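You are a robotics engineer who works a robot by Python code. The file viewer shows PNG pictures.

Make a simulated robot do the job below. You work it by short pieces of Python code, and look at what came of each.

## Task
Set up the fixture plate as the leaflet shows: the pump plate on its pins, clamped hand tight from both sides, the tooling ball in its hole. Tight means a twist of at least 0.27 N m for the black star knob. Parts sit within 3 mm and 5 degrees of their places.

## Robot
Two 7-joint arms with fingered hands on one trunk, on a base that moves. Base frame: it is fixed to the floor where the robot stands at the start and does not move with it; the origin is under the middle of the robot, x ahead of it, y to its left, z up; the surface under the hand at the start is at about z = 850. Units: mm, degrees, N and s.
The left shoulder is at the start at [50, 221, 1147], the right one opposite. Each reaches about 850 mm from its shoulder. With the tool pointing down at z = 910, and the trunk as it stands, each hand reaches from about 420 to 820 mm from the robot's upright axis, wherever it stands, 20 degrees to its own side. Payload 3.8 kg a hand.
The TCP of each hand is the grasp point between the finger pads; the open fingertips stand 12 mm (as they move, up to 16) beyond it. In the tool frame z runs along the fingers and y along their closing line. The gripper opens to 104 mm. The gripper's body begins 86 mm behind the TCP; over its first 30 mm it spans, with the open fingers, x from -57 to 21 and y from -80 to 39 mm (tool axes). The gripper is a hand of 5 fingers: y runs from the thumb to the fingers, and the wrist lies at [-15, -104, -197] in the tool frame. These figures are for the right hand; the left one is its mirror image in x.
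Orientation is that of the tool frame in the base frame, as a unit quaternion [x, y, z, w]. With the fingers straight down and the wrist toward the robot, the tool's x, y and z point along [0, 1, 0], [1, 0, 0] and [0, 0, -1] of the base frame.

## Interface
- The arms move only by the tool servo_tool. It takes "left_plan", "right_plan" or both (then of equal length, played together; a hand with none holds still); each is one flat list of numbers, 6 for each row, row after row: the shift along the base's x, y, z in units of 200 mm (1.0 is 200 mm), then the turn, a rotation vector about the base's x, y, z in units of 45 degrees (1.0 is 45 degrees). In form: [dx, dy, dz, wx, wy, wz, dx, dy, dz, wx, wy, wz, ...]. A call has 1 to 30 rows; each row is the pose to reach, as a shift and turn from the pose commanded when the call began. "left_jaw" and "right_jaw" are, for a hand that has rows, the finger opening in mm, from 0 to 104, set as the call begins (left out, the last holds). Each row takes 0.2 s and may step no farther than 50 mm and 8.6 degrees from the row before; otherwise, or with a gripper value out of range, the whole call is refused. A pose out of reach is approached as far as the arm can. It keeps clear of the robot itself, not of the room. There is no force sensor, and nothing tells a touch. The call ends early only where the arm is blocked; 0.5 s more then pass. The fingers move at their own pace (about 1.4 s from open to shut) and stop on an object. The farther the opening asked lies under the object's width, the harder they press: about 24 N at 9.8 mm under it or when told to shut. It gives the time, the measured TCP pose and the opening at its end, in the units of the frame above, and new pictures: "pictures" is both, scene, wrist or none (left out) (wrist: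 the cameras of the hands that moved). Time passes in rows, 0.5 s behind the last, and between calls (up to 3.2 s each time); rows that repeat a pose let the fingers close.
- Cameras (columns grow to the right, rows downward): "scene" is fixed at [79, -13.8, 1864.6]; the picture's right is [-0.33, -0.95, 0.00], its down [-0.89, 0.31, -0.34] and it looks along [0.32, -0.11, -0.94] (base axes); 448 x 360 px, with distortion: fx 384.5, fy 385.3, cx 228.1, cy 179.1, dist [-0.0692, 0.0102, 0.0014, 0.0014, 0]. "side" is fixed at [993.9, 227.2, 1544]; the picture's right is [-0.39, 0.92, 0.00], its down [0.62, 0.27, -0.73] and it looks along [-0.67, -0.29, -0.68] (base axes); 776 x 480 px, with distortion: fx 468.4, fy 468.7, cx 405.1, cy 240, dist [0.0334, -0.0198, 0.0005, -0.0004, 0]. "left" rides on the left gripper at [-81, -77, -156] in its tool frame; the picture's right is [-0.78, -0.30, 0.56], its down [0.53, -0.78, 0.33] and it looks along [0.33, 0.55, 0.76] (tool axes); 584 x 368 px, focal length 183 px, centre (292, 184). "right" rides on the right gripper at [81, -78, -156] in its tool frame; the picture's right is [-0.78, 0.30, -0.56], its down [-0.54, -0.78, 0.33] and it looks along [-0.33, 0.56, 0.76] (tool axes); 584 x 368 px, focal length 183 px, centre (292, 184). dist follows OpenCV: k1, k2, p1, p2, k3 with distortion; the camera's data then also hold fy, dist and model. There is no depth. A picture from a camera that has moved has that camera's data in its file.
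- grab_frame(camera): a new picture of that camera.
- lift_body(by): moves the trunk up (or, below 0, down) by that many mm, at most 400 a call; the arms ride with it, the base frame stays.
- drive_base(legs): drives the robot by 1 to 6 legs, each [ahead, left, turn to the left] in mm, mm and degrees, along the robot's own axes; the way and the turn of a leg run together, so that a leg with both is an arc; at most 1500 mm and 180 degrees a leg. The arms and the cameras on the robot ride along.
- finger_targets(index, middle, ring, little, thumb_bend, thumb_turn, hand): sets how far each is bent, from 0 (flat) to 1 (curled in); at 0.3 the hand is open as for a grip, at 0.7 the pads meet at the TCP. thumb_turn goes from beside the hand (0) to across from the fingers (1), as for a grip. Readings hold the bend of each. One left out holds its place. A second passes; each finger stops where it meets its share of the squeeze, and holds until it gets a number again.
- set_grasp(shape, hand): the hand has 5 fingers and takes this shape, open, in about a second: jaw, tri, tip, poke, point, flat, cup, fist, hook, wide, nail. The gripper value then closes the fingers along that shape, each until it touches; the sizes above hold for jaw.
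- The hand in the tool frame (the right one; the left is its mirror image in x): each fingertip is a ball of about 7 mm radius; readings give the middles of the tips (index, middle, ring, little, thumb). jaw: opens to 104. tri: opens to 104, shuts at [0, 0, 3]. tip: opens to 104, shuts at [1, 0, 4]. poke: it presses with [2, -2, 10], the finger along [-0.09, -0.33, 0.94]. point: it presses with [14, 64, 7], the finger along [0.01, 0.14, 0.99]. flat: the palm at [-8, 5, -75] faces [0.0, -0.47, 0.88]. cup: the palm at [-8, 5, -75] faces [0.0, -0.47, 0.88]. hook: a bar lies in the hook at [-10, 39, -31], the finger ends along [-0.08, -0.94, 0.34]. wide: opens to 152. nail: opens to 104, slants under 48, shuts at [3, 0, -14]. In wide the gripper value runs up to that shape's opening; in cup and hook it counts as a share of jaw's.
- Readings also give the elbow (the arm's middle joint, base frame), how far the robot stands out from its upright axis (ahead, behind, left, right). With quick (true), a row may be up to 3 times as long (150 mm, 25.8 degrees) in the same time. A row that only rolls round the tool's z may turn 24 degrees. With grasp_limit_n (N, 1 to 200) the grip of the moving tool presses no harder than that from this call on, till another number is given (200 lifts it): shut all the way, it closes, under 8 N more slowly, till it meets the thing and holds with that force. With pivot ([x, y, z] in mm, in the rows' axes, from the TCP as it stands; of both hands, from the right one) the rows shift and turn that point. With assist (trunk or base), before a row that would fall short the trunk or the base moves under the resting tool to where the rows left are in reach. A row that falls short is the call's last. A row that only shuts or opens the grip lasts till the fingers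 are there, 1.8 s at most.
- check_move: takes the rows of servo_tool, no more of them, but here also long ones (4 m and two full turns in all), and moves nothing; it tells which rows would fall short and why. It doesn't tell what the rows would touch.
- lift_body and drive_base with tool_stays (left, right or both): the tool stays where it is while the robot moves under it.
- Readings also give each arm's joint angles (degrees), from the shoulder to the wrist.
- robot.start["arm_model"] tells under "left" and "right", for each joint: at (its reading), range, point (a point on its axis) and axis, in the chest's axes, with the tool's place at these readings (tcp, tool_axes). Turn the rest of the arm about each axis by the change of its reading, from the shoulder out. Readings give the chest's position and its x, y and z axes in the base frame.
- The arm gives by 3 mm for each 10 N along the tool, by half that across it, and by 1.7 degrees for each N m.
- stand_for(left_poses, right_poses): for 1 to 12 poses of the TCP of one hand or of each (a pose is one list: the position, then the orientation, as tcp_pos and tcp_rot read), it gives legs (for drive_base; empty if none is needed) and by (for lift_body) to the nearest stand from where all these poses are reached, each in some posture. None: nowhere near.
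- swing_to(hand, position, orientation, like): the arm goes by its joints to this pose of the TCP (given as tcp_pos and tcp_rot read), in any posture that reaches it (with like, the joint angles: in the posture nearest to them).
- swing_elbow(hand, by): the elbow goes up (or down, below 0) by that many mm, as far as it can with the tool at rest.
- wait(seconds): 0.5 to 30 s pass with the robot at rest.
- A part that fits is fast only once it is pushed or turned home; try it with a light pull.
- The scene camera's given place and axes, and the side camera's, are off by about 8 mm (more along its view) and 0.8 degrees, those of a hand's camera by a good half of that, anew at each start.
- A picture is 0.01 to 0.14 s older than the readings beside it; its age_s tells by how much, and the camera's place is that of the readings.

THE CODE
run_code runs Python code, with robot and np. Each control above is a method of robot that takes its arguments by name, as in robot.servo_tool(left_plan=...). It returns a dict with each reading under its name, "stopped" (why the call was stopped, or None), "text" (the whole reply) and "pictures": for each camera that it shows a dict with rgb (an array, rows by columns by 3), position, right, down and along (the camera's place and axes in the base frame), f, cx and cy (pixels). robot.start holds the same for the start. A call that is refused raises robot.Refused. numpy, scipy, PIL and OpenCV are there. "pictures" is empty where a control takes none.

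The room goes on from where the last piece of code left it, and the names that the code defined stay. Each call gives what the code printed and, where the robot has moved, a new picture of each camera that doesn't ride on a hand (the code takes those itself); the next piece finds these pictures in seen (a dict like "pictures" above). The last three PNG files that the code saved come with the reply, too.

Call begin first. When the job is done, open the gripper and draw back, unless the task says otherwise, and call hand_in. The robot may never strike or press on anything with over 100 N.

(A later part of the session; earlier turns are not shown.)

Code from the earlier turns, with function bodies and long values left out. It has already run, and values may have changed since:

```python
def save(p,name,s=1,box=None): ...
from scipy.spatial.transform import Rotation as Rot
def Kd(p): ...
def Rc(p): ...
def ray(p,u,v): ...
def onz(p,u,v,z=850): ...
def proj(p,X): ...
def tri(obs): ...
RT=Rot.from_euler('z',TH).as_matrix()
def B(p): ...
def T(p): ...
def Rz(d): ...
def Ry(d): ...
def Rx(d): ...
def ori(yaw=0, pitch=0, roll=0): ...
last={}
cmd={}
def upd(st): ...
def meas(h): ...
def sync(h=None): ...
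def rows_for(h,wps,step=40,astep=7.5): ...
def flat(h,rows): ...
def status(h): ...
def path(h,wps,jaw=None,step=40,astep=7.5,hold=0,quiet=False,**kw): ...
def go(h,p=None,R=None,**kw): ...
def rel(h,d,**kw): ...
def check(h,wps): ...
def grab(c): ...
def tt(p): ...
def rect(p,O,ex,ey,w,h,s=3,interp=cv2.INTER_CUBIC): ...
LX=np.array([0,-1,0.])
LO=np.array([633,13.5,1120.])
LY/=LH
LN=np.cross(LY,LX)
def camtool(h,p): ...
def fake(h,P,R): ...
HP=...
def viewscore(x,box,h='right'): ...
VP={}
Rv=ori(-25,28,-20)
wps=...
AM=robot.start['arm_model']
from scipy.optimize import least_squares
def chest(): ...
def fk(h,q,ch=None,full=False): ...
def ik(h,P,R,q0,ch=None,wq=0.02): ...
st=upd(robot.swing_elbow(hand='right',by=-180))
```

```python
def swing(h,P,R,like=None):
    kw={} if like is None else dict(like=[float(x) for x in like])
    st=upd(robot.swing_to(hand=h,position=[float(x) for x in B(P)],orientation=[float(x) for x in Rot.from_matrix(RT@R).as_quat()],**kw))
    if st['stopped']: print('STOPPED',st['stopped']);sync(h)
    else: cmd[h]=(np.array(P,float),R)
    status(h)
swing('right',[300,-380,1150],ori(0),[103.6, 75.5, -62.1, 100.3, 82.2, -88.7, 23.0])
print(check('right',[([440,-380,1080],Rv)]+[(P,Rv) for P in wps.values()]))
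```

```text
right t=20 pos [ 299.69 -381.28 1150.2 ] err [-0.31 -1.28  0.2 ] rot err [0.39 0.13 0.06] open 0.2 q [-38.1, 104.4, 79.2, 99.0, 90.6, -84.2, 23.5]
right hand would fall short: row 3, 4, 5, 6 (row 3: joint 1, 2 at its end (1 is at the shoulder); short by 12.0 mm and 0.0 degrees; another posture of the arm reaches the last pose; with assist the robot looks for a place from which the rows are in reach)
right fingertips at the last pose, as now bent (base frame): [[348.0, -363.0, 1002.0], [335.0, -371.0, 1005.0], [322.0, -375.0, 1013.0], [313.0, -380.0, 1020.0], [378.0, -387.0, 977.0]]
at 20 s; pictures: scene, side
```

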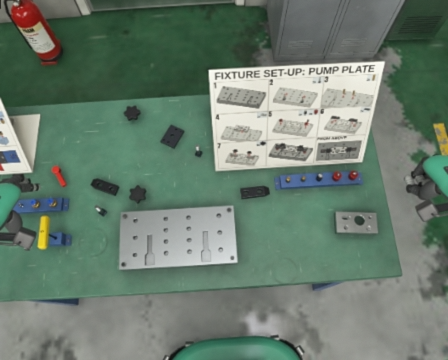

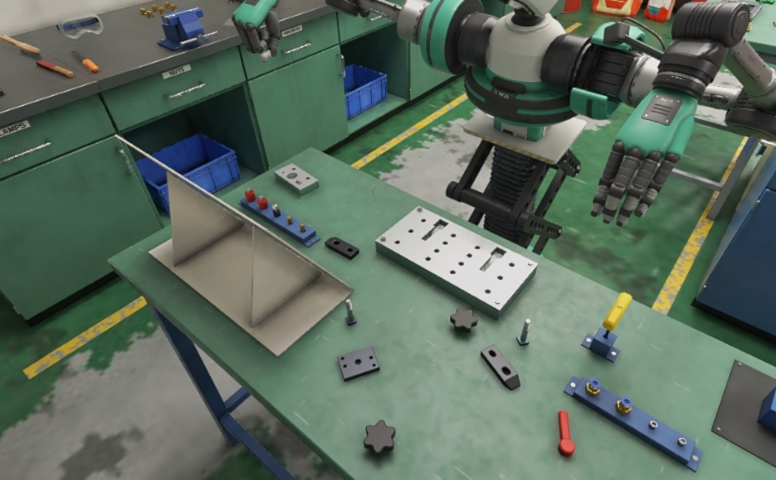

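```python
q0=np.array(last['right_joint angles'])
for P in ([300,-380,1150],[330,-250,1180],[330,-150,1200]):
    q,e=ik('right',np.array(P,float),ori(0),np.array([100,60,-60,90,80,-85,30.]));print(q,e)
    print(np.array([fk('right',q0+(q-q0)*s)[0] for s in np.linspace(0,1,7)]).T)
```

```text
[109.87  74.66 -63.57  99.34  83.3  -91.6   23.03] 0.0074489882347616365
[[ 300.85  275.43  256.69  254.8   268.49  287.2   300.  ]
 [-379.43 -437.91 -472.42 -476.09 -452.6  -414.67 -380.  ]
 [1150.3  1155.24 1143.52 1125.82 1116.9  1125.21 1150.  ]]
[120.52  56.32 -73.2   97.01  81.56 -94.31  39.12] 0.009645765687703202
[[ 300.85  270.04  257.61  274.89  305.71  326.5   330.  ]
 [-379.43 -451.39 -475.56 -445.91 -377.59 -300.93 -250.  ]
 [1150.3  1146.12 1118.97 1096.13 1101.08 1133.3  1180.  ]]
[126.66  42.34 -78.15  93.47  82.91 -95.5   50.07] 0.011059850732395944
[[ 300.85  266.57  260.87  292.22  327.85  338.11  330.  ]
 [-379.43 -460.25 -473.41 -414.86 -311.12 -207.73 -150.  ]
 [1150.3  1139.27 1101.81 1080.72 1101.51 1148.27 1200.  ]]
at 20 s; pictures: none, as the robot has not moved
```

```python
P=np.array([340,-330,1220.])
q,e=ik('right',P,ori(0),np.array([100,60,-60,90,80,-85,30.]));print(q,e)
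print(np.array([fk('right',q0+(q-q0)*s)[0] for s in np.linspace(0,1,7)]).T)
try: swing('right',P,ori(0),q)
except robot.Refused as e: print(e)
print(last['text'][:600])
```

```text
[123.98  58.   -71.97  84.06  82.55 -96.48  24.63] 0.011854972212134725
[[ 300.85  269.76  254.45  270.87  305.76  333.74  340.  ]
 [-379.43 -463.05 -500.73 -485.9  -432.77 -370.18 -330.  ]
 [1150.3  1153.7  1130.49 1108.11 1114.27 1154.59 1219.99]]
right t=26 pos [ 340.25 -329.56 1219.7 ] err [ 0.25  0.44 -0.3 ] rot err [-0.09  0.07  0.13] open 0.2 q [-15.6, 126.6, 51.0, 83.8, 108.4, -76.4, 22.5]
clock: 26.0
left_tcp_pos: [389.9, 286.2, 1151.2]
left_tcp_rot: [0.796, 0.606, -0.001, -0.001]
left_opening: 103.5
left_shape: jaw
left_bend: [0.3, 0.3, 0.3, 0.3, 0.3, 0.97]
left_fingertips: [[-6.2, 57.5, 2.5], [11.1, 59.3, 4.4], [28.2, 60.3, 0.4], [43.2, 56.8, -19.0], [-0.7, -58.6, 1.6]]
left_joint angles: [124.9, 75.6, -80.6, 98.8, 86.8, -88.5, 23.0]
left_elbow: [71.8, 492.6, 1168.4]
right_tcp_pos: [239.8, -408.5, 1219.7]
right_tcp_rot: [0.795, 0.606, -0.001, 0.0]
right_opening: 0.2
right_shape: fist
right_bend: [1.0, 1.0, 1.0, 1.0, 0.86, 0.84]
right_fingertips: [[4.7, -5.1, -57.8], [-9.5, -7
at 26 s; pictures: scene, side
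```

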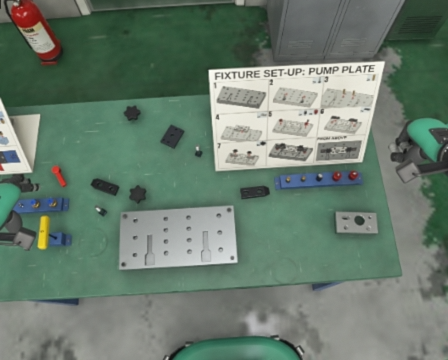

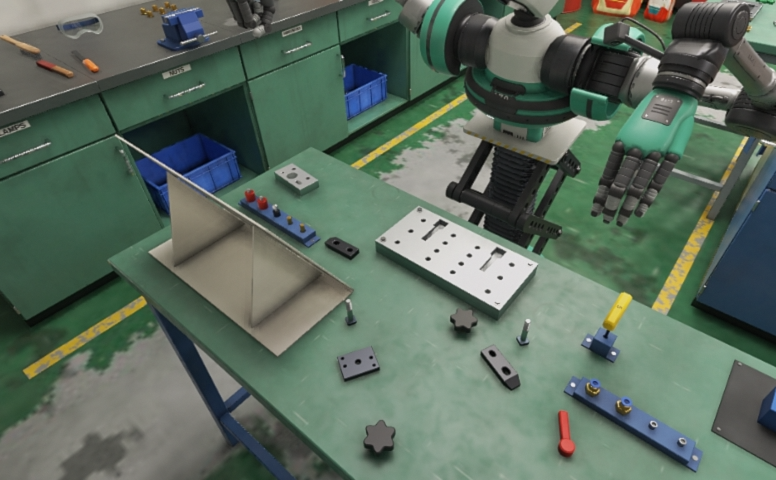

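```python
go('right',[250,-400,1100],ori(0))
q0=np.array(last['right_joint angles'])
P=np.array([340,-60,1200.])
q,e=ik('right',P,ori(20),np.array([100,60,-60,90,80,-85,30.]));print(q,e)
print(np.array([fk('right',q0+(q-q0)*s)[0] for s in np.linspace(0,1,7)]).T)
P=np.array([340,-60,1200.])
print(check('right',[(P,ori(0))]))
try: swing('right',P,ori(0),q)
except robot.Refused as e: print(e)
```

```text
right t=28 pos [ 251.44 -401.51 1099.2 ] err [ 1.44 -1.51 -0.8 ] rot err [-0.09  0.07  0.13] open 0.2 q [-1.9, 89.9, 42.3, 112.4, 87.6, -84.2, 22.3]
[122.35  30.71 -73.17  85.22  85.39 -89.72  36.35] 0.008964506701149759
[[ 249.9   260.65  291.29  326.24  346.22  346.66  340.  ]
 [-402.64 -412.32 -372.16 -293.81 -199.06 -113.7   -60.  ]
 [1098.77 1078.4  1067.12 1080.93 1116.43 1158.35 1200.  ]]
every row is in reach
right fingertips at the last pose, as now bent (base frame): [[308.0, -143.0, 1258.0], [302.0, -156.0, 1257.0], [295.0, -170.0, 1263.0], [292.0, -182.0, 1267.0], [334.0, -134.0, 1220.0]]
right t=33 pos [ 338.05  -62.33 1192.7 ] err [-1.95 -2.33 -7.3 ] rot err [ 1.42 -0.79  1.28] open 0.2 q [-61.6, 147.9, 97.4, 92.7, 77.6, -87.9, 59.6]
at 33 s; pictures: scene, side
```

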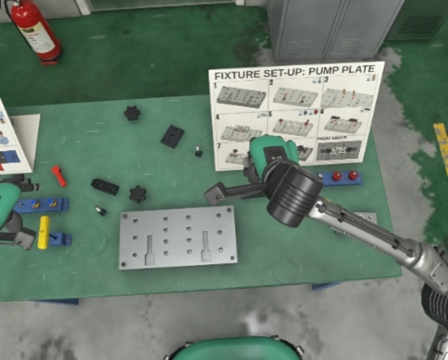

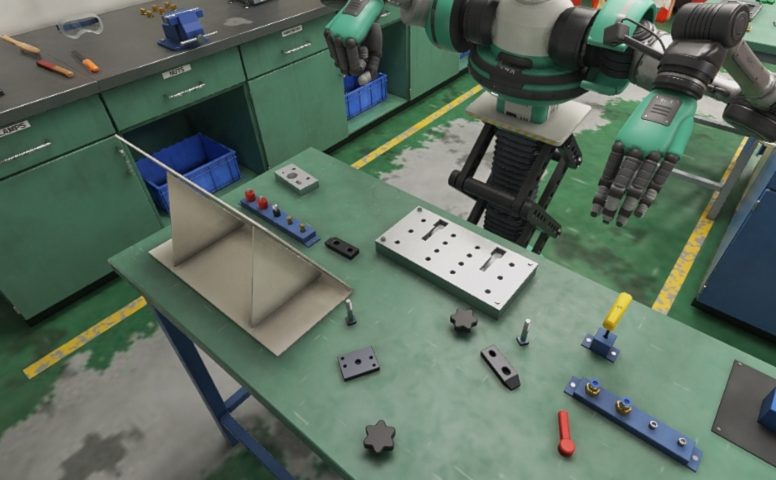

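```python
go('right',[250,-400,1100],ori(0))
go('right',[210,-400,1030],ori(0))
st=upd(robot.swing_elbow(hand='right',by=-100));print(st['stopped']);status('right');print(T(last['right_elbow']))
```

```text
right t=36 pos [ 249.75 -400.63 1101.  ] err [-0.25 -0.63  1.  ] rot err [0.   0.   0.29] open 0.2 q [-67.0, 90.1, 107.7, 112.4, 87.7, -84.4, 22.4]
right t=37 pos [ 210.36 -399.31 1032.1 ] err [0.36 0.69 2.1 ] rot err [-0.16 -0.02  0.23] open 0.2 q [-67.6, 76.7, 99.0, 125.7, 85.8, -74.8, 23.2]
None
right t=39 pos [ 210.36 -399.31 1032.3 ] err [0.36 0.69 2.3 ] rot err [-0.16 -0.02  0.23] open 0.2 q [-67.6, 76.7, 99.1, 125.6, 85.9, -74.9, 23.1]
[-189.13 -511.34 1117.7 ]
at 39 s; pictures: scene, side
```

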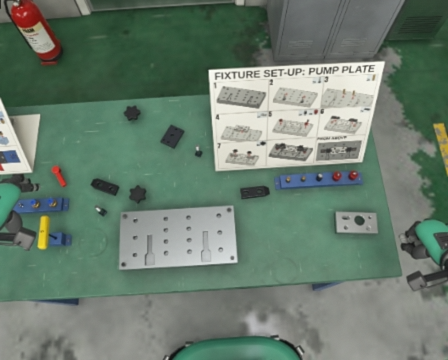

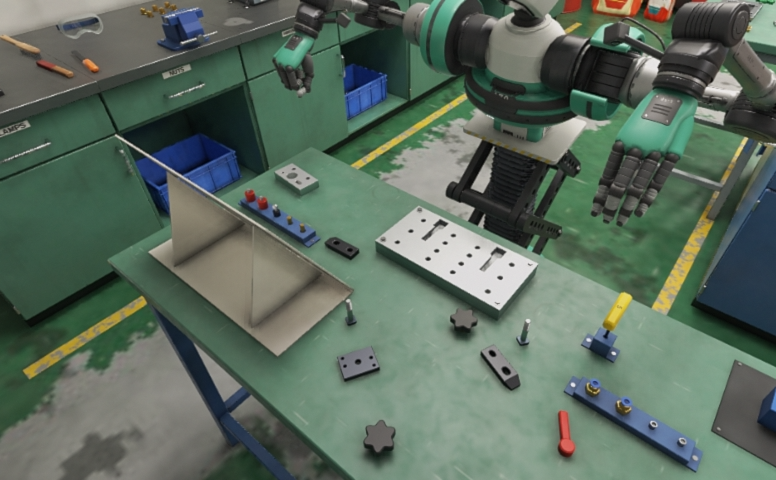

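```python
go('right',[250,-400,1000],ori(0,5),step=15)
st=upd(robot.swing_elbow(hand='right',by=-100));print(st['stopped']);status('right');print(T(last['right_elbow']))
go('right',[300,-400,1000],ori(0,15),step=10)
st=upd(robot.swing_elbow(hand='right',by=-60));print(st['stopped']);status('right');print(T(last['right_elbow']))
```

```text
right t=40 pos [ 249.28 -401.17  999.2 ] err [-0.72 -1.17 -0.8 ] rot err [-0.18  0.23  0.2 ] open 0.2 q [-67.6, 78.9, 90.6, 124.0, 78.3, -63.7, 25.3]
None
right t=42 pos [ 249.34 -399.91  999.7 ] err [-0.66  0.09 -0.3 ] rot err [-0.16  0.07  0.29] open 0.2 q [-67.5, 78.8, 90.7, 124.0, 78.3, -63.7, 25.3]
[-177.53 -515.39 1117.7 ]
right t=44 pos [ 300.51 -401.08 1000.4 ] err [ 0.51 -1.08  0.4 ] rot err [0.15 0.27 0.37] open 0.2 q [-67.6, 81.7, 85.7, 120.9, 69.8, -50.8, 29.5]
None
right t=45 pos [ 300.24 -400.84 1000.6 ] err [ 0.24 -0.84  0.6 ] rot err [0.08 0.18 0.36] open 0.2 q [-67.6, 81.6, 85.7, 121.0, 69.8, -50.7, 29.5]
[-164.71 -516.71 1117.4 ]
at 45 s; pictures: scene, side
```

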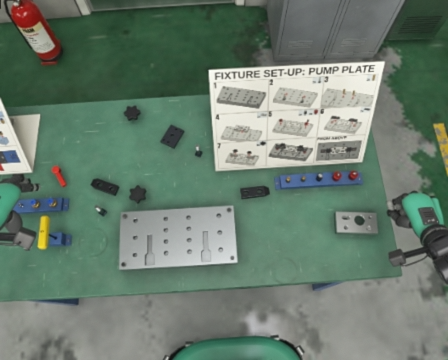

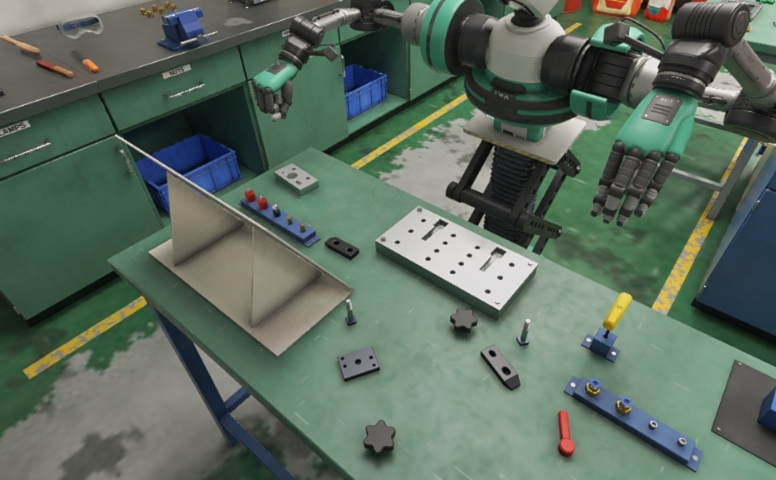

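```python
def selfm(h,P,R,q0,vals,j=0):
    q=np.array(q0,float);ch=chest()
    for v in vals:
        def f(x):
            p,r=fk(h,x,ch);return np.r_[p-P,Rot.from_matrix(r@R.T).as_rotvec()*300,(x[j]-v)*3]
        o=least_squares(f,q);q=o.x;print(q,round(np.linalg.norm(o.fun),2),fk(h,q,ch,True)[2][3])
selfm('right',*cmd['right'],last['right_joint angles'],range(-67,130,15))
```

```text
[-67.    81.71  85.13 121.35  68.93 -50.93  30.41] 0.0 [-161.62 -516.67 1116.32]
[-52.    81.25  71.32 121.34  68.12 -52.84  29.46] 0.0 [-159.88 -516.34 1105.46]
[-37.    80.09  57.73 121.34  67.13 -55.09  28.32] 0.0 [-157.49 -515.42 1092.65]
[-22.    77.77  44.66 121.34  65.73 -58.15  26.72] 0.0 [-153.65 -513.25 1075.28]
[ -7.    73.04  32.85 121.33  63.32 -63.07  24.03] 0.0 [-146.03 -507.45 1047.62]
[  8.    62.55  24.26 121.33  58.12 -72.43  18.38] 0.0 [-126.55 -488.21  997.07]
[ 23.    41.08  22.9  121.33  45.66 -89.06   5.28] 0.0 [ -74.55 -423.99  920.94]
[  38.     13.78   29.77  121.33   23.71 -104.83  -17.3 ] 0.0 [   5.3  -307.23  886.96]
[  53.     -7.57   40.91  121.33    0.05 -109.76  -41.42] 0.0 [  66.4  -204.07  924.11]
[  68.    -21.08   53.7   121.33  -18.26 -106.91  -60.07] 0.0 [  98.2  -140.52  988.45]
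[  83.    -28.84   67.18  121.33  -31.2  -100.97  -73.31] 0.0 [ 110.84 -106.32 1054.9 ]
[ 98.   -32.54  80.95 121.34 -40.82 -93.82 -83.2 ] 0.0 [ 111.92  -90.82 1118.07]
[113.   -33.01  94.82 121.34 -48.64 -85.78 -91.31] 0.0 [ 104.61  -88.9  1178.8 ]
[128.   -30.34 108.63 121.34 -55.6  -76.46 -98.64] 0.0 [  89.03  -99.94 1239.08]
at 45 s; pictures: none, as the robot has not moved
```

```python
print(last['text'][-400:])
P=np.array([290,-380,1030.]);R=ori(0,15)
selfm('right',P,R,last['right_joint angles'],[-40,-10,5,15])
try: swing('right',P,R,[8,66,22,121,58,-72,18])
except robot.Refused as e: print(e)
```

```text
, -9.6, -66.7], [20.3, 17.6, -20.3]]
right_joint angles: [-67.6, 81.6, 85.7, 121.0, 69.8, -50.7, 29.5]
right_elbow: [-296.8, -453.9, 1117.4]
trunk travel left (down, up): [-202.0, 254.0]
robot x, y, heading: [-201.5, 55.0, -15.8]
stands out: [585.0, 357.0, 561.0, 577.0]
chest position: [-183.1, 48.2, 1128.0]
chest axes: [[0.9499, -0.2626, -0.1695], [0.2664, 0.9639, 0.0], [0.1634, -0.0452, 0.9855]]
[-40.    81.56  65.54 124.44  69.07 -59.86  31.37] 0.0 [-154.12 -516.26 1101.88]
[-10.    77.18  38.88 124.44  66.21 -65.67  28.69] 0.0 [-143.8  -512.31 1069.96]
[  5.    70.84  27.55 124.44  62.9  -71.83  25.55] 0.0 [-130.44 -503.78 1036.84]
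[ 15.    62.24  22.26 124.43  58.39 -79.29  21.22] 0.0 [-110.93 -487.08  998.58]
right t=48 pos [ 290.29 -380.67 1029.9 ] err [ 0.29 -0.67 -0.1 ] rot err [-0.02 -0.    0.09] open 0.2 q [-63.9, 82.3, 87.9, 124.2, 70.9, -56.8, 32.1]
at 48 s; pictures: scene, side
```

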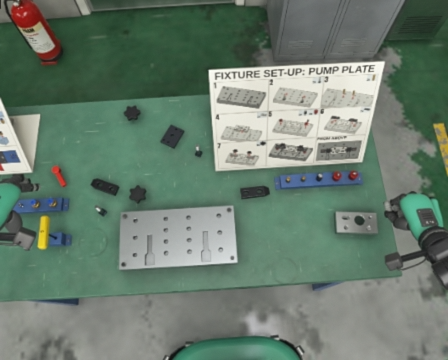

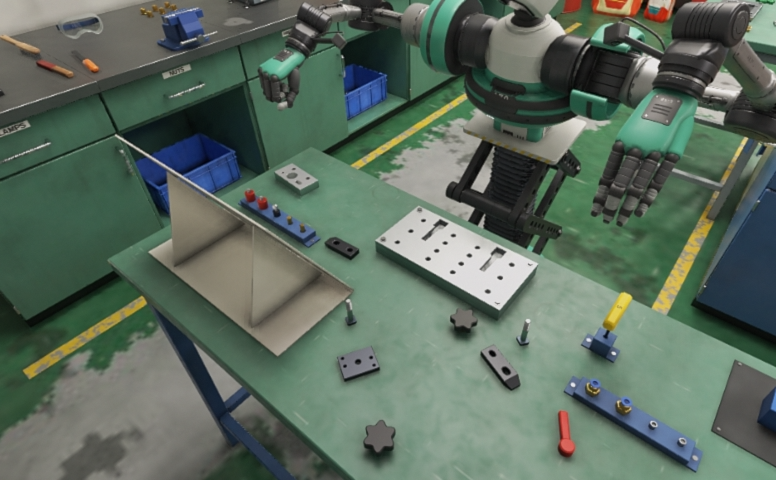

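```python
print(last['text'][:200])
st=upd(robot.swing_elbow(hand='right',by=-120));print(st['text'][:100],st['text'][-700:]);status('right');print(T(last['right_elbow']))
```

```text
clock: 47.7
left_tcp_pos: [390.7, 285.8, 1150.8]
left_tcp_rot: [0.795, 0.606, -0.001, -0.002]
left_opening: 103.5
left_shape: jaw
left_bend: [0.3, 0.3, 0.3, 0.3, 0.3, 0.97]
left_fingertips: [[-6.2, 57
clock: 49.8
left_tcp_pos: [390.6, 285.8, 1150.8]
left_tcp_rot: [0.795, 0.606, -0.001, -0.002]
left_o 89.2, 23.0]
left_elbow: [76.1, 493.3, 1165.8]
right_tcp_pos: [178.0, -444.6, 1029.9]
right_tcp_rot: [0.789, 0.601, 0.079, 0.104]
right_opening: 0.2
right_shape: fist
right_bend: [1.0, 1.0, 1.0, 1.0, 0.86, 0.84]
right_fingertips: [[4.7, -5.1, -57.8], [-9.5, -7.0, -56.9], [-25.3, -10.0, -62.9], [-37.6, -9.6, -66.7], [20.3, 17.6, -20.3]]
right_joint angles: [-63.9, 82.2, 87.9, 124.2, 70.9, -56.8, 32.1]
right_elbow: [-290.7, -457.1, 1119.3]
trunk travel left (down, up): [-202.0, 254.0]
robot x, y, heading: [-201.5, 55.0, -15.8]
stands out: [585.0, 357.0, 561.0, 578.0]
chest position: [-183.1, 48.2, 1128.0]
chest axes: [[0.9499, -0.2626, -0.1695], [0.2664, 0.9639, 0.0], [0.1634, -0.0452, 0.9855]]
right t=50 pos [ 290.34 -380.86 1029.9 ] err [ 0.34 -0.86 -0.1 ] rot err [-0.02 -0.    0.09] open 0.2 q [-63.9, 82.2, 87.9, 124.2, 70.9, -56.8, 32.1]
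[-157.97 -518.16 1119.3 ]
at 50 s; pictures: scene, side
```

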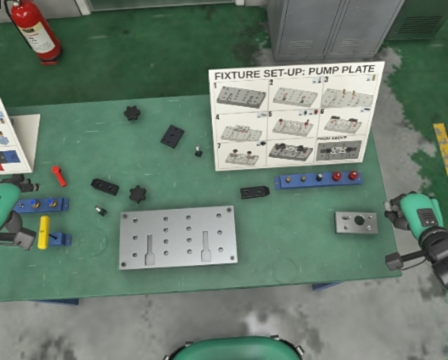

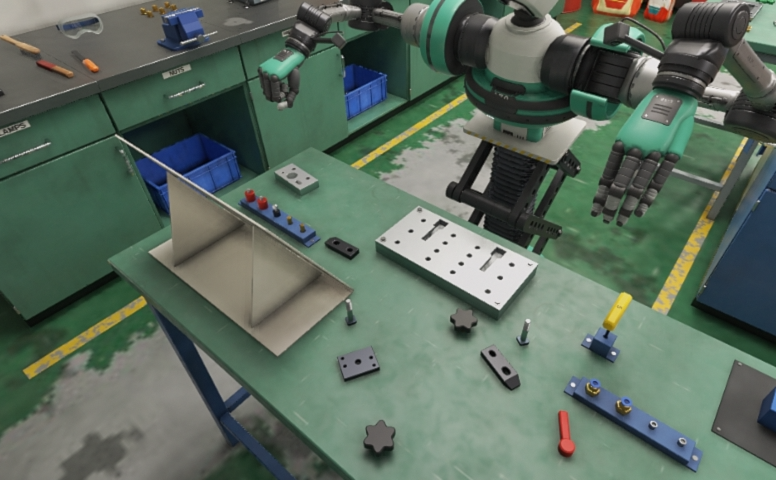

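```python
st=upd(robot.lift_body(by=150,tool_stays='right'));print(st['stopped']);status('right');print(T(last['right_elbow']),chest());sync()
st=upd(robot.swing_elbow(hand='right',by=-100));status('right');print(T(last['right_elbow']))
```

```text
None
right t=53 pos [ 289.25 -379.92 1028.5 ] err [-0.75  0.08 -1.5 ] rot err [0.05 0.09 0.1 ] open 0.2 q [-67.6, 90.5, 54.3, 115.8, 44.1, -34.1, 51.6]
[-157.68 -515.49 1272.3 ] (array([-229.55,   -0.36, 1280.5 ]), array([[ 1.  , -0.  ,  0.03],
       [ 0.  ,  1.  ,  0.  ],
       [-0.03,  0.  ,  1.  ]]))
right t=53 pos [ 289.44 -379.87 1028.7 ] err [0.19 0.05 0.2 ] rot err [-0.07 -0.09 -0.01] open 0.2 q [-67.6, 90.5, 54.3, 115.8, 44.1, -34.1, 51.6]
[-157.68 -515.49 1272.3 ]
at 53 s; pictures: scene, side
```

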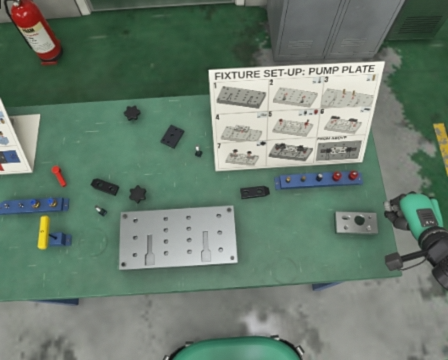

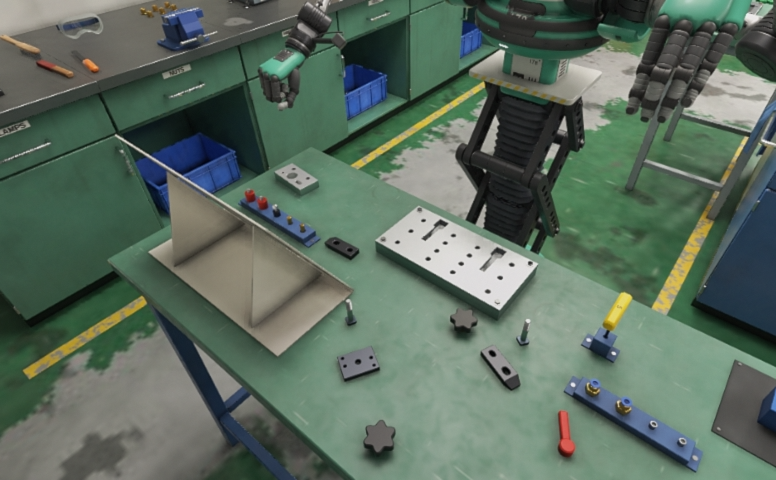

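```python
st=upd(robot.lift_body(by=-130,tool_stays='right'));sync();status('right')
go('right',[270,-380,1150],ori(0))
st=upd(robot.swing_elbow(hand='right',by=110));status('right');print(T(last['right_elbow']))
go('right',[100,-400,1170],ori(0),step=20);print(T(last['right_elbow']))
st=upd(robot.swing_elbow(hand='right',by=-130));status('right');print(T(last['right_elbow']),chest()[0])
```

```text
right t=56 pos [ 289.8  -379.66 1030.4 ] err [0. 0. 0.] rot err [0. 0. 0.] open 0.2 q [-50.9, 82.2, 70.0, 123.8, 66.9, -55.1, 32.9]
right t=57 pos [ 269.11 -379.9  1150.2 ] err [-0.89  0.1   0.2 ] rot err [-0.39 -0.13  0.06] open 0.2 q [-38.2, 98.4, 77.7, 107.0, 89.0, -84.1, 25.0]
right t=59 pos [ 268.7  -379.91 1150.4 ] err [-1.3   0.09  0.4 ] rot err [-0.39 -0.13 -0.03] open 0.2 q [17.2, 120.5, 6.9, 107.0, 111.1, -60.6, 20.7]
[-149.75 -474.47 1298.3 ]
right t=62 pos [  97.71 -399.1  1168.4 ] err [-2.29  0.9  -1.6 ] rot err [-0.25  0.05  0.06] open 0.2 q [73.1, 130.7, -30.4, 126.9, 121.4, -72.8, 11.4]
[-307.64 -453.71 1241.4 ]
right t=64 pos [  98.19 -400.84 1170.  ] err [-1.81 -0.84 -0.  ] rot err [-0.25  0.05  0.06] open 0.2 q [138.4, 105.2, -76.3, 127.0, 99.4, -103.8, 22.7]
[-201.21 -509.3  1117.7 ] [-197.1    -1.74 1149.4 ]
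at 64 s; pictures: scene, side
```

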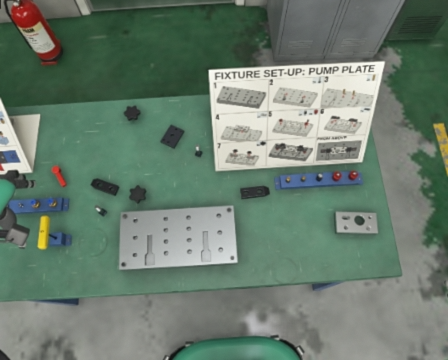

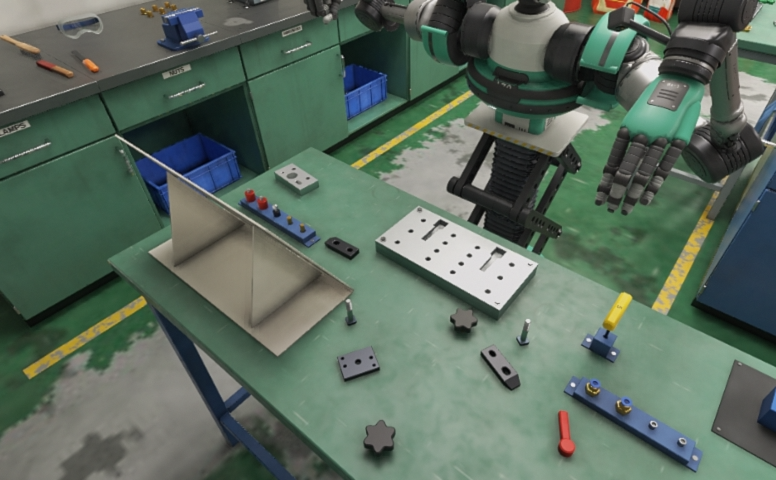

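```python
go('right',[200,-380,1170],ori(0),step=25)
go('right',[320,-340,1150],ori(0),step=30);print(T(last['right_elbow']));status('left');print(T(last['left_elbow']))
print(check('right',[([440,-380,1080],Rv)]+[(P,Rv) for P in wps.values()]))
```

```text
right t=65 pos [ 196.76 -378.69 1168.6 ] err [-3.24  1.31 -1.4 ] rot err [-0.18  0.14  0.06] open 0.2 q [129.8, 90.1, -80.0, 116.6, 91.9, -94.2, 26.4]
right t=67 pos [ 319.99 -341.09 1148.5 ] err [-0.01 -1.09 -1.5 ] rot err [-0.18  0.14  0.06] open 0.2 q [123.9, 70.8, -86.8, 99.9, 84.9, -83.4, 29.1]
[ -47.26 -486.32 1198.8 ]
left t=67 pos [ 300.35  380.09 1170.8 ] err [ 0.04 -0.51 -0.3 ] rot err [0. 0. 0.] open 103.5 q [76.0, 57.6, -18.0, 97.6, 63.5, -108.7, 16.9]
[   4.89  461.7  1106.  ]
every row is in reach
right fingertips at the last pose, as now bent (base frame): [[348.0, -363.0, 1002.0], [336.0, -371.0, 1005.0], [322.0, -375.0, 1013.0], [313.0, -380.0, 1020.0], [378.0, -388.0, 977.0]]
at 67 s; pictures: scene, side
```

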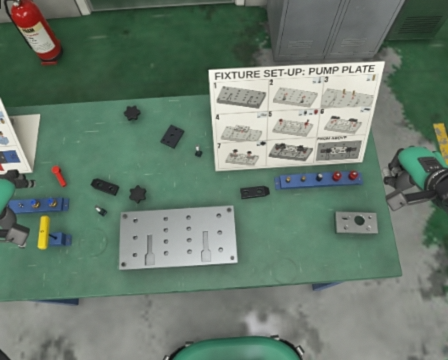

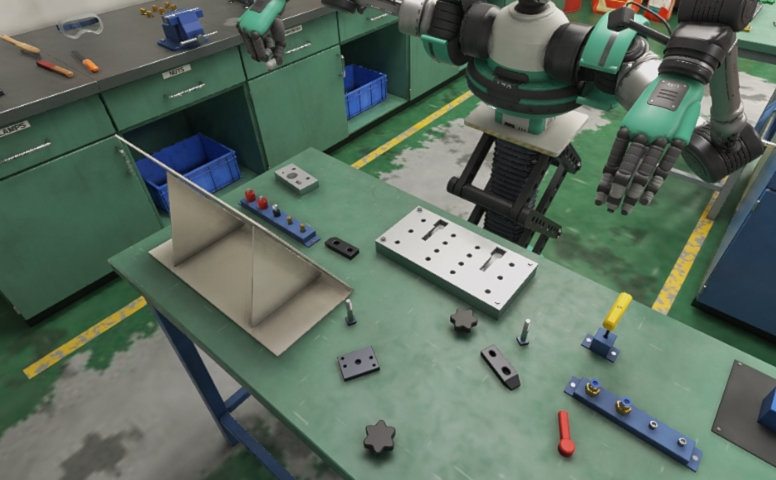

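```python
go('right',[440,-380,1080],Rv)
for n,P in wps.items():
    st=go('right',P,Rv,step=30,hold=1)
    if st['stopped']: break
    VP[n]=grab('right')
go('right',[380,-300,1030],ori(0,10))
def panel(n,c,r,s=6):
    return rect(VP[n],LO+LX*(8+c*133)+LY*(26+r*88),LX,LY,138,92,s)
save(np.vstack([np.hstack([panel('p2',1,0),panel('p3',2,0)]),np.hstack([panel('p4',0,1),panel('p5',1,1)])]),'a.png')
save(np.vstack([np.hstack([panel('p1',0,0),panel('p6',2,1)]),np.hstack([panel('p8',1,2),panel('above',2,2)])]),'b.png')
```

```text
right t=69 pos [ 439.24 -381.18 1080.2 ] err [-0.76 -1.18  0.2 ] rot err [ 0.02  0.12 -0.42] open 0.2 q [115.5, 55.1, -102.5, 96.2, 32.4, -83.3, 67.6]
right t=70 pos [ 518.14 -415.34 1074.6 ] err [-1.86 -1.34 -0.4 ] rot err [ 0.06  0.06 -0.25] open 0.2 q [110.0, 43.9, -101.9, 70.2, 33.3, -69.4, 62.4]
right t=72 pos [ 520.63 -285.14 1074.9 ] err [ 0.63  0.86 -3.1 ] rot err [-0.03 -0.   -0.24] open 0.2 q [109.0, 30.1, -100.1, 69.9, 33.0, -81.6, 68.5]
right t=73 pos [ 518.07 -154.26 1075.4 ] err [-1.93  1.74 -2.6 ] rot err [ 0.02  0.12 -0.42] open 0.2 q [108.2, 10.5, -100.0, 57.8, 35.2, -88.4, 71.8]
right t=75 pos [ 486.62 -154.99 1011.2 ] err [ 1.62  1.01 -0.8 ] rot err [ 0.02  0.15 -0.32] open 0.2 q [103.4, 16.2, -101.4, 71.2, 31.3, -93.0, 80.4]
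right t=77 pos [ 486.43 -281.55 1013.  ] err [1.43 1.45 1.  ] rot err [ 0.02  0.15 -0.32] open 0.2 q [105.9, 35.2, -103.7, 81.9, 29.6, -84.9, 77.7]
right t=78 pos [ 484.11 -414.61 1012.1 ] err [-0.89 -0.61  0.1 ] rot err [ 0.02  0.15 -0.32] open 0.2 q [106.2, 50.5, -104.8, 82.3, 27.5, -71.5, 71.7]
right t=80 pos [ 448.86 -412.86  957.8 ] err [ 0.86  0.14 -0.2 ] rot err [ 0.02  0.15 -0.32] open 0.2 q [103.8, 55.5, -109.0, 91.6, 22.4, -73.4, 79.9]
right t=81 pos [ 449.44 -291.49  957.6 ] err [ 1.44 -0.49 -0.4 ] rot err [ 0.02  0.12 -0.42] open 0.2 q [101.5, 41.0, -106.4, 91.8, 24.7, -87.0, 85.0]
right t=84 pos [ 379.9 -300.4 1029.8] err [-0.1 -0.4 -0.2] rot err [-0.1  -0.17  0.15] open 0.2 q [109.7, 70.6, -94.5, 107.6, 64.6, -58.7, 44.5]
at 84 s; pictures: scene, side, a.png, b.png
```

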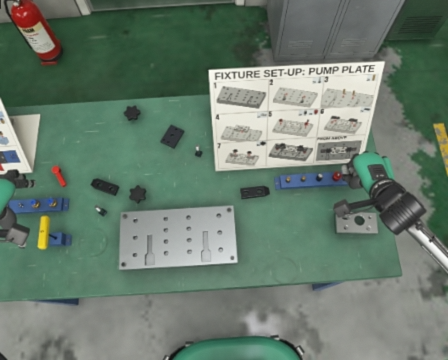

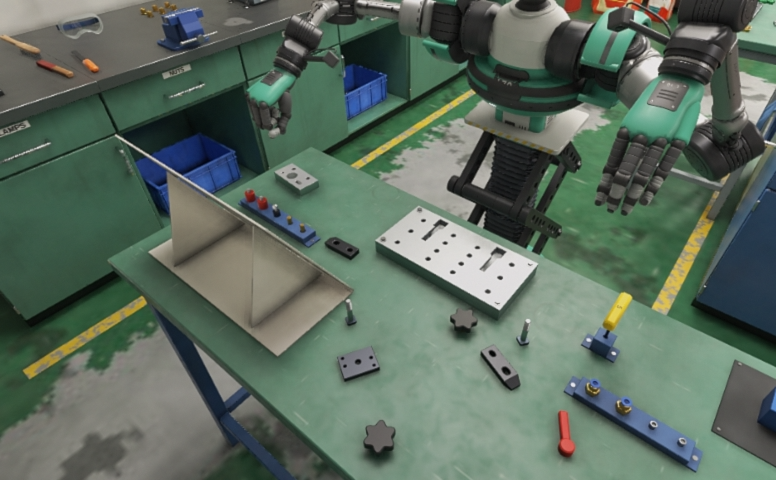

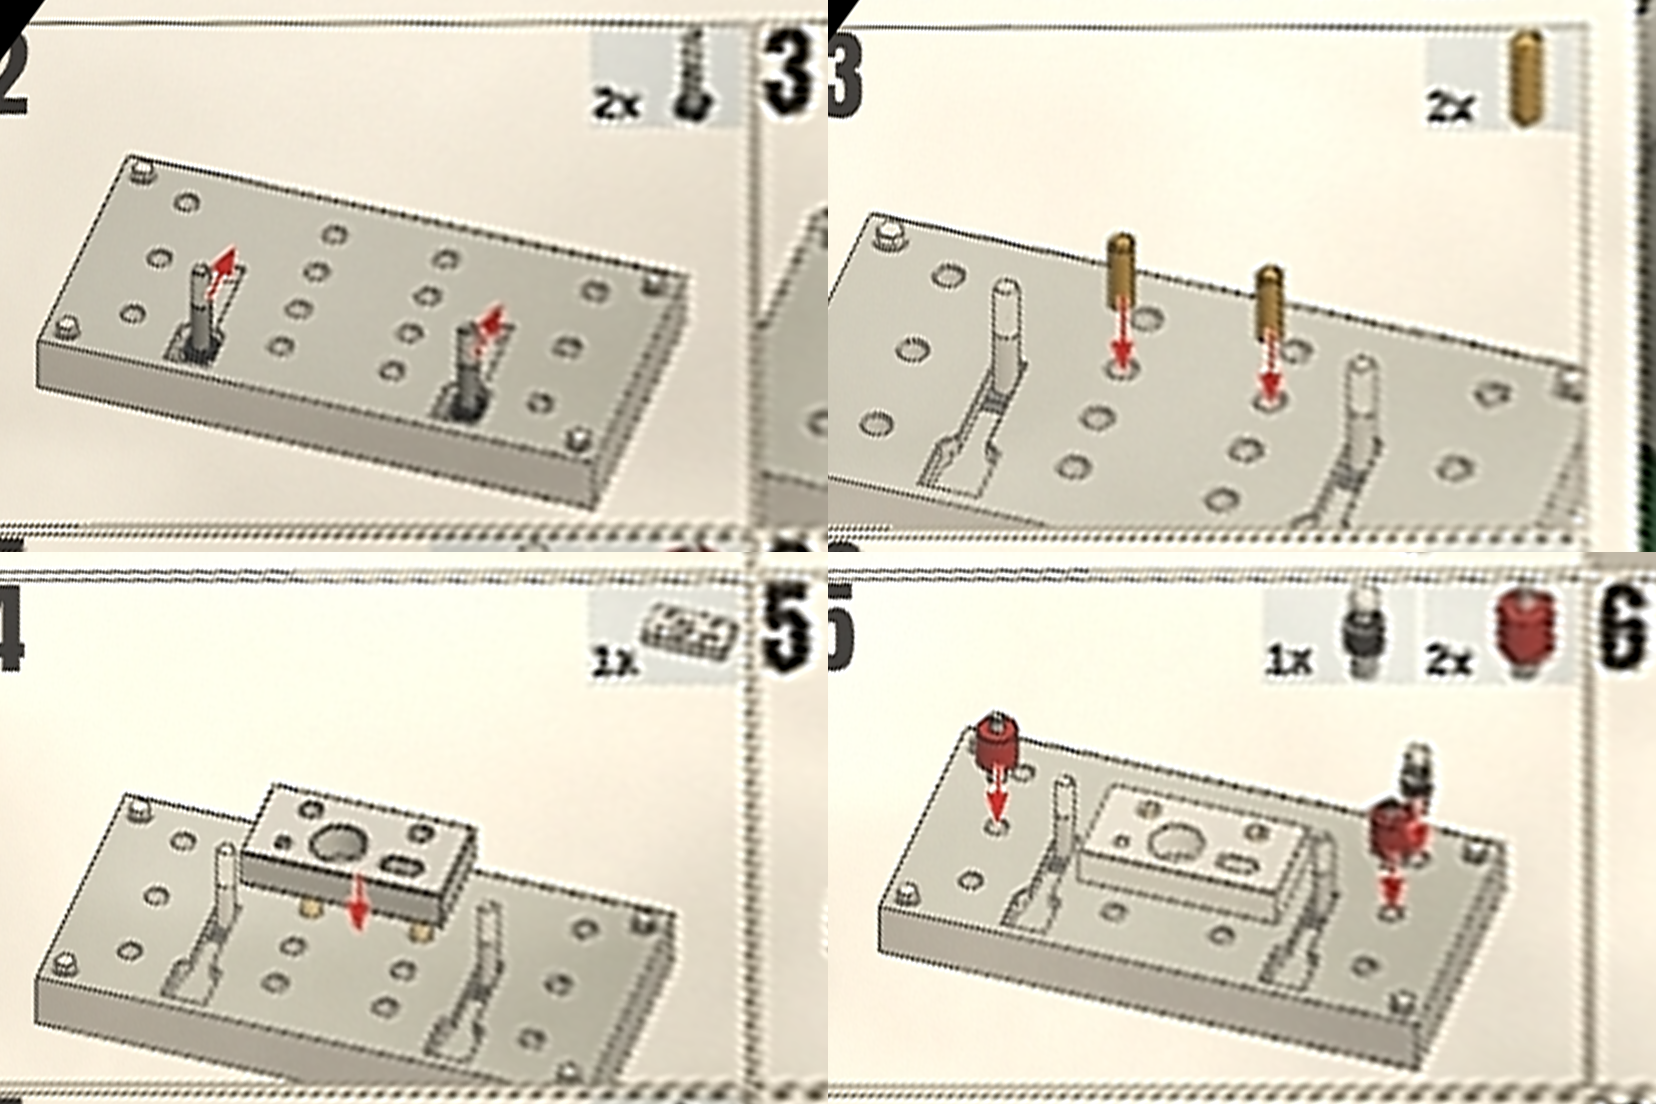

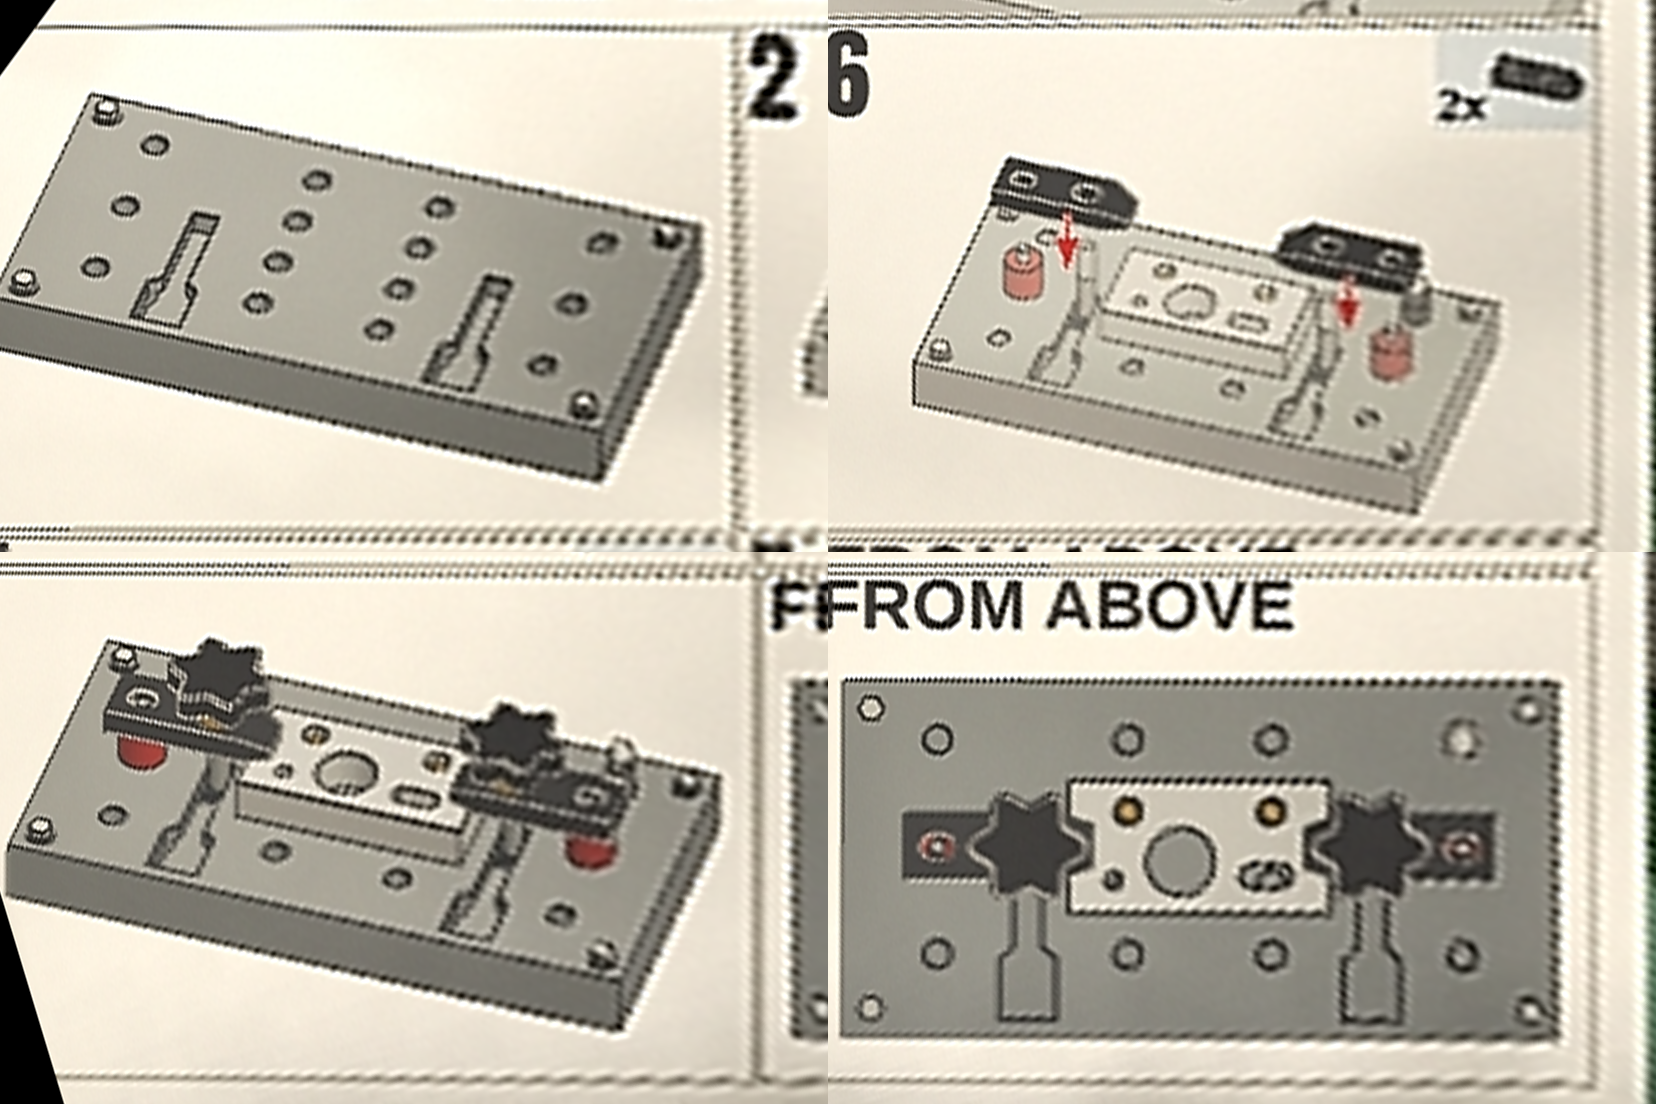

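```python
def shot(c):
    p=grab(c)
    p['cam']=c
    if c in('left','right'): p['P'],p['R']=meas(c);p['cP'],p['cR']=cmd[c];p['tips']=np.array(last[c+'_fingertips'])
    return p
CAL={'left':[],'right':[]}
upd(robot.set_grasp(shape='tip',hand='right'))
poses=[([340,-10,1000],(0,0,0)),([330,-10,945],(-15,0,0)),([350,70,945],(20,0,0)),([370,130,960],(55,0,0)),([400,130,1000],(80,-10,0)),([370,60,1010],(15,-18,0)),([330,80,960],(20,0,20)),([340,50,960],(10,20,-15))]
print(check('right',[(p,ori(*o)) for p,o in poses]))
for p,o in poses:
    st=go('right',p,ori(*o),jaw=30,hold=2)
    if st['stopped']:break
    CAL['right'].append(shot('right'))
def mosaic(ims,n=2):
    ims=[np.asarray(x['rgb'] if isinstance(x,dict) else x) for x in ims]
    while len(ims)%n: ims.append(ims[0]*0)
    return np.vstack([np.hstack(ims[i:i+n]) for i in range(0,len(ims),n)])
save(mosaic(CAL['right'],3),'a.png')
```

```text
right hand would fall short: row 5 (row 5: joint 2 at its end (1 is at the shoulder); short by 5.0 mm and 2.0 degrees; another posture of the arm reaches the last pose; with assist the robot looks for a place from which the rows are in reach)
right fingertips at the last pose, as now bent (base frame): [[395.0, -48.0, 976.0], [321.0, -37.0, 1003.0], [312.0, -49.0, 1015.0], [307.0, -59.0, 1023.0], [286.0, -37.0, 937.0]]
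right t=88 pos [340.57  -8.91 999.9 ] err [ 0.57  1.09 -0.1 ] rot err [-0.07 -0.09 -0.03] open 26.2 q [109.5, 27.0, -95.4, 100.4, 64.1, -78.3, 77.3]
right t=89 pos [328.75  -9.7  943.8 ] err [-1.25  0.3  -1.2 ] rot err [-0.    0.    0.09] open 26.2 q [106.8, 22.5, -100.2, 100.2, 59.6, -84.4, 96.2]
right t=91 pos [350.62  69.73 944.6 ] err [ 0.62 -0.27 -0.4 ] rot err [-0.05  0.15 -0.2 ] open 26.2 q [103.8, 17.3, -97.7, 89.9, 63.5, -63.3, 61.5]
right t=92 pos [370.7  129.79 960.  ] err [ 0.7  -0.21 -0.  ] rot err [-0.02 -0.11  0.19] open 26.2 q [98.3, 8.2, -89.1, 68.5, 86.0, -54.2, 6.4]
right t=94 pos [397.32 130.32 995.7 ] err [-2.68  0.32 -4.3 ] rot err [ 1.01 -0.56 -2.79] open 26.2 q [102.1, -18.6, -79.1, 15.4, 101.0, -75.7, -44.6]
right t=96 pos [ 366.2   58.8 1005.4] err [-3.8 -1.2 -4.6] rot err [-0.65 -1.46 -2.79] open 26.2 q [111.7, 6.1, -96.6, 64.7, 88.9, -77.8, 47.2]
right t=98 pos [327.28  80.18 955.4 ] err [-2.72  0.18 -4.6 ] rot err [ 0.17 -0.17 -2.81] open 26.2 q [103.4, 26.8, -98.2, 98.1, 68.5, -48.9, 71.2]
right t=99 pos [336.45  48.58 955.1 ] err [-3.55 -1.42 -4.9 ] rot err [ 1.05 -1.53 -2.3 ] open 26.2 q [112.3, 10.4, -110.7, 103.3, 39.5, -83.5, 94.6]
at 99 s; pictures: scene, side, a.png
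```

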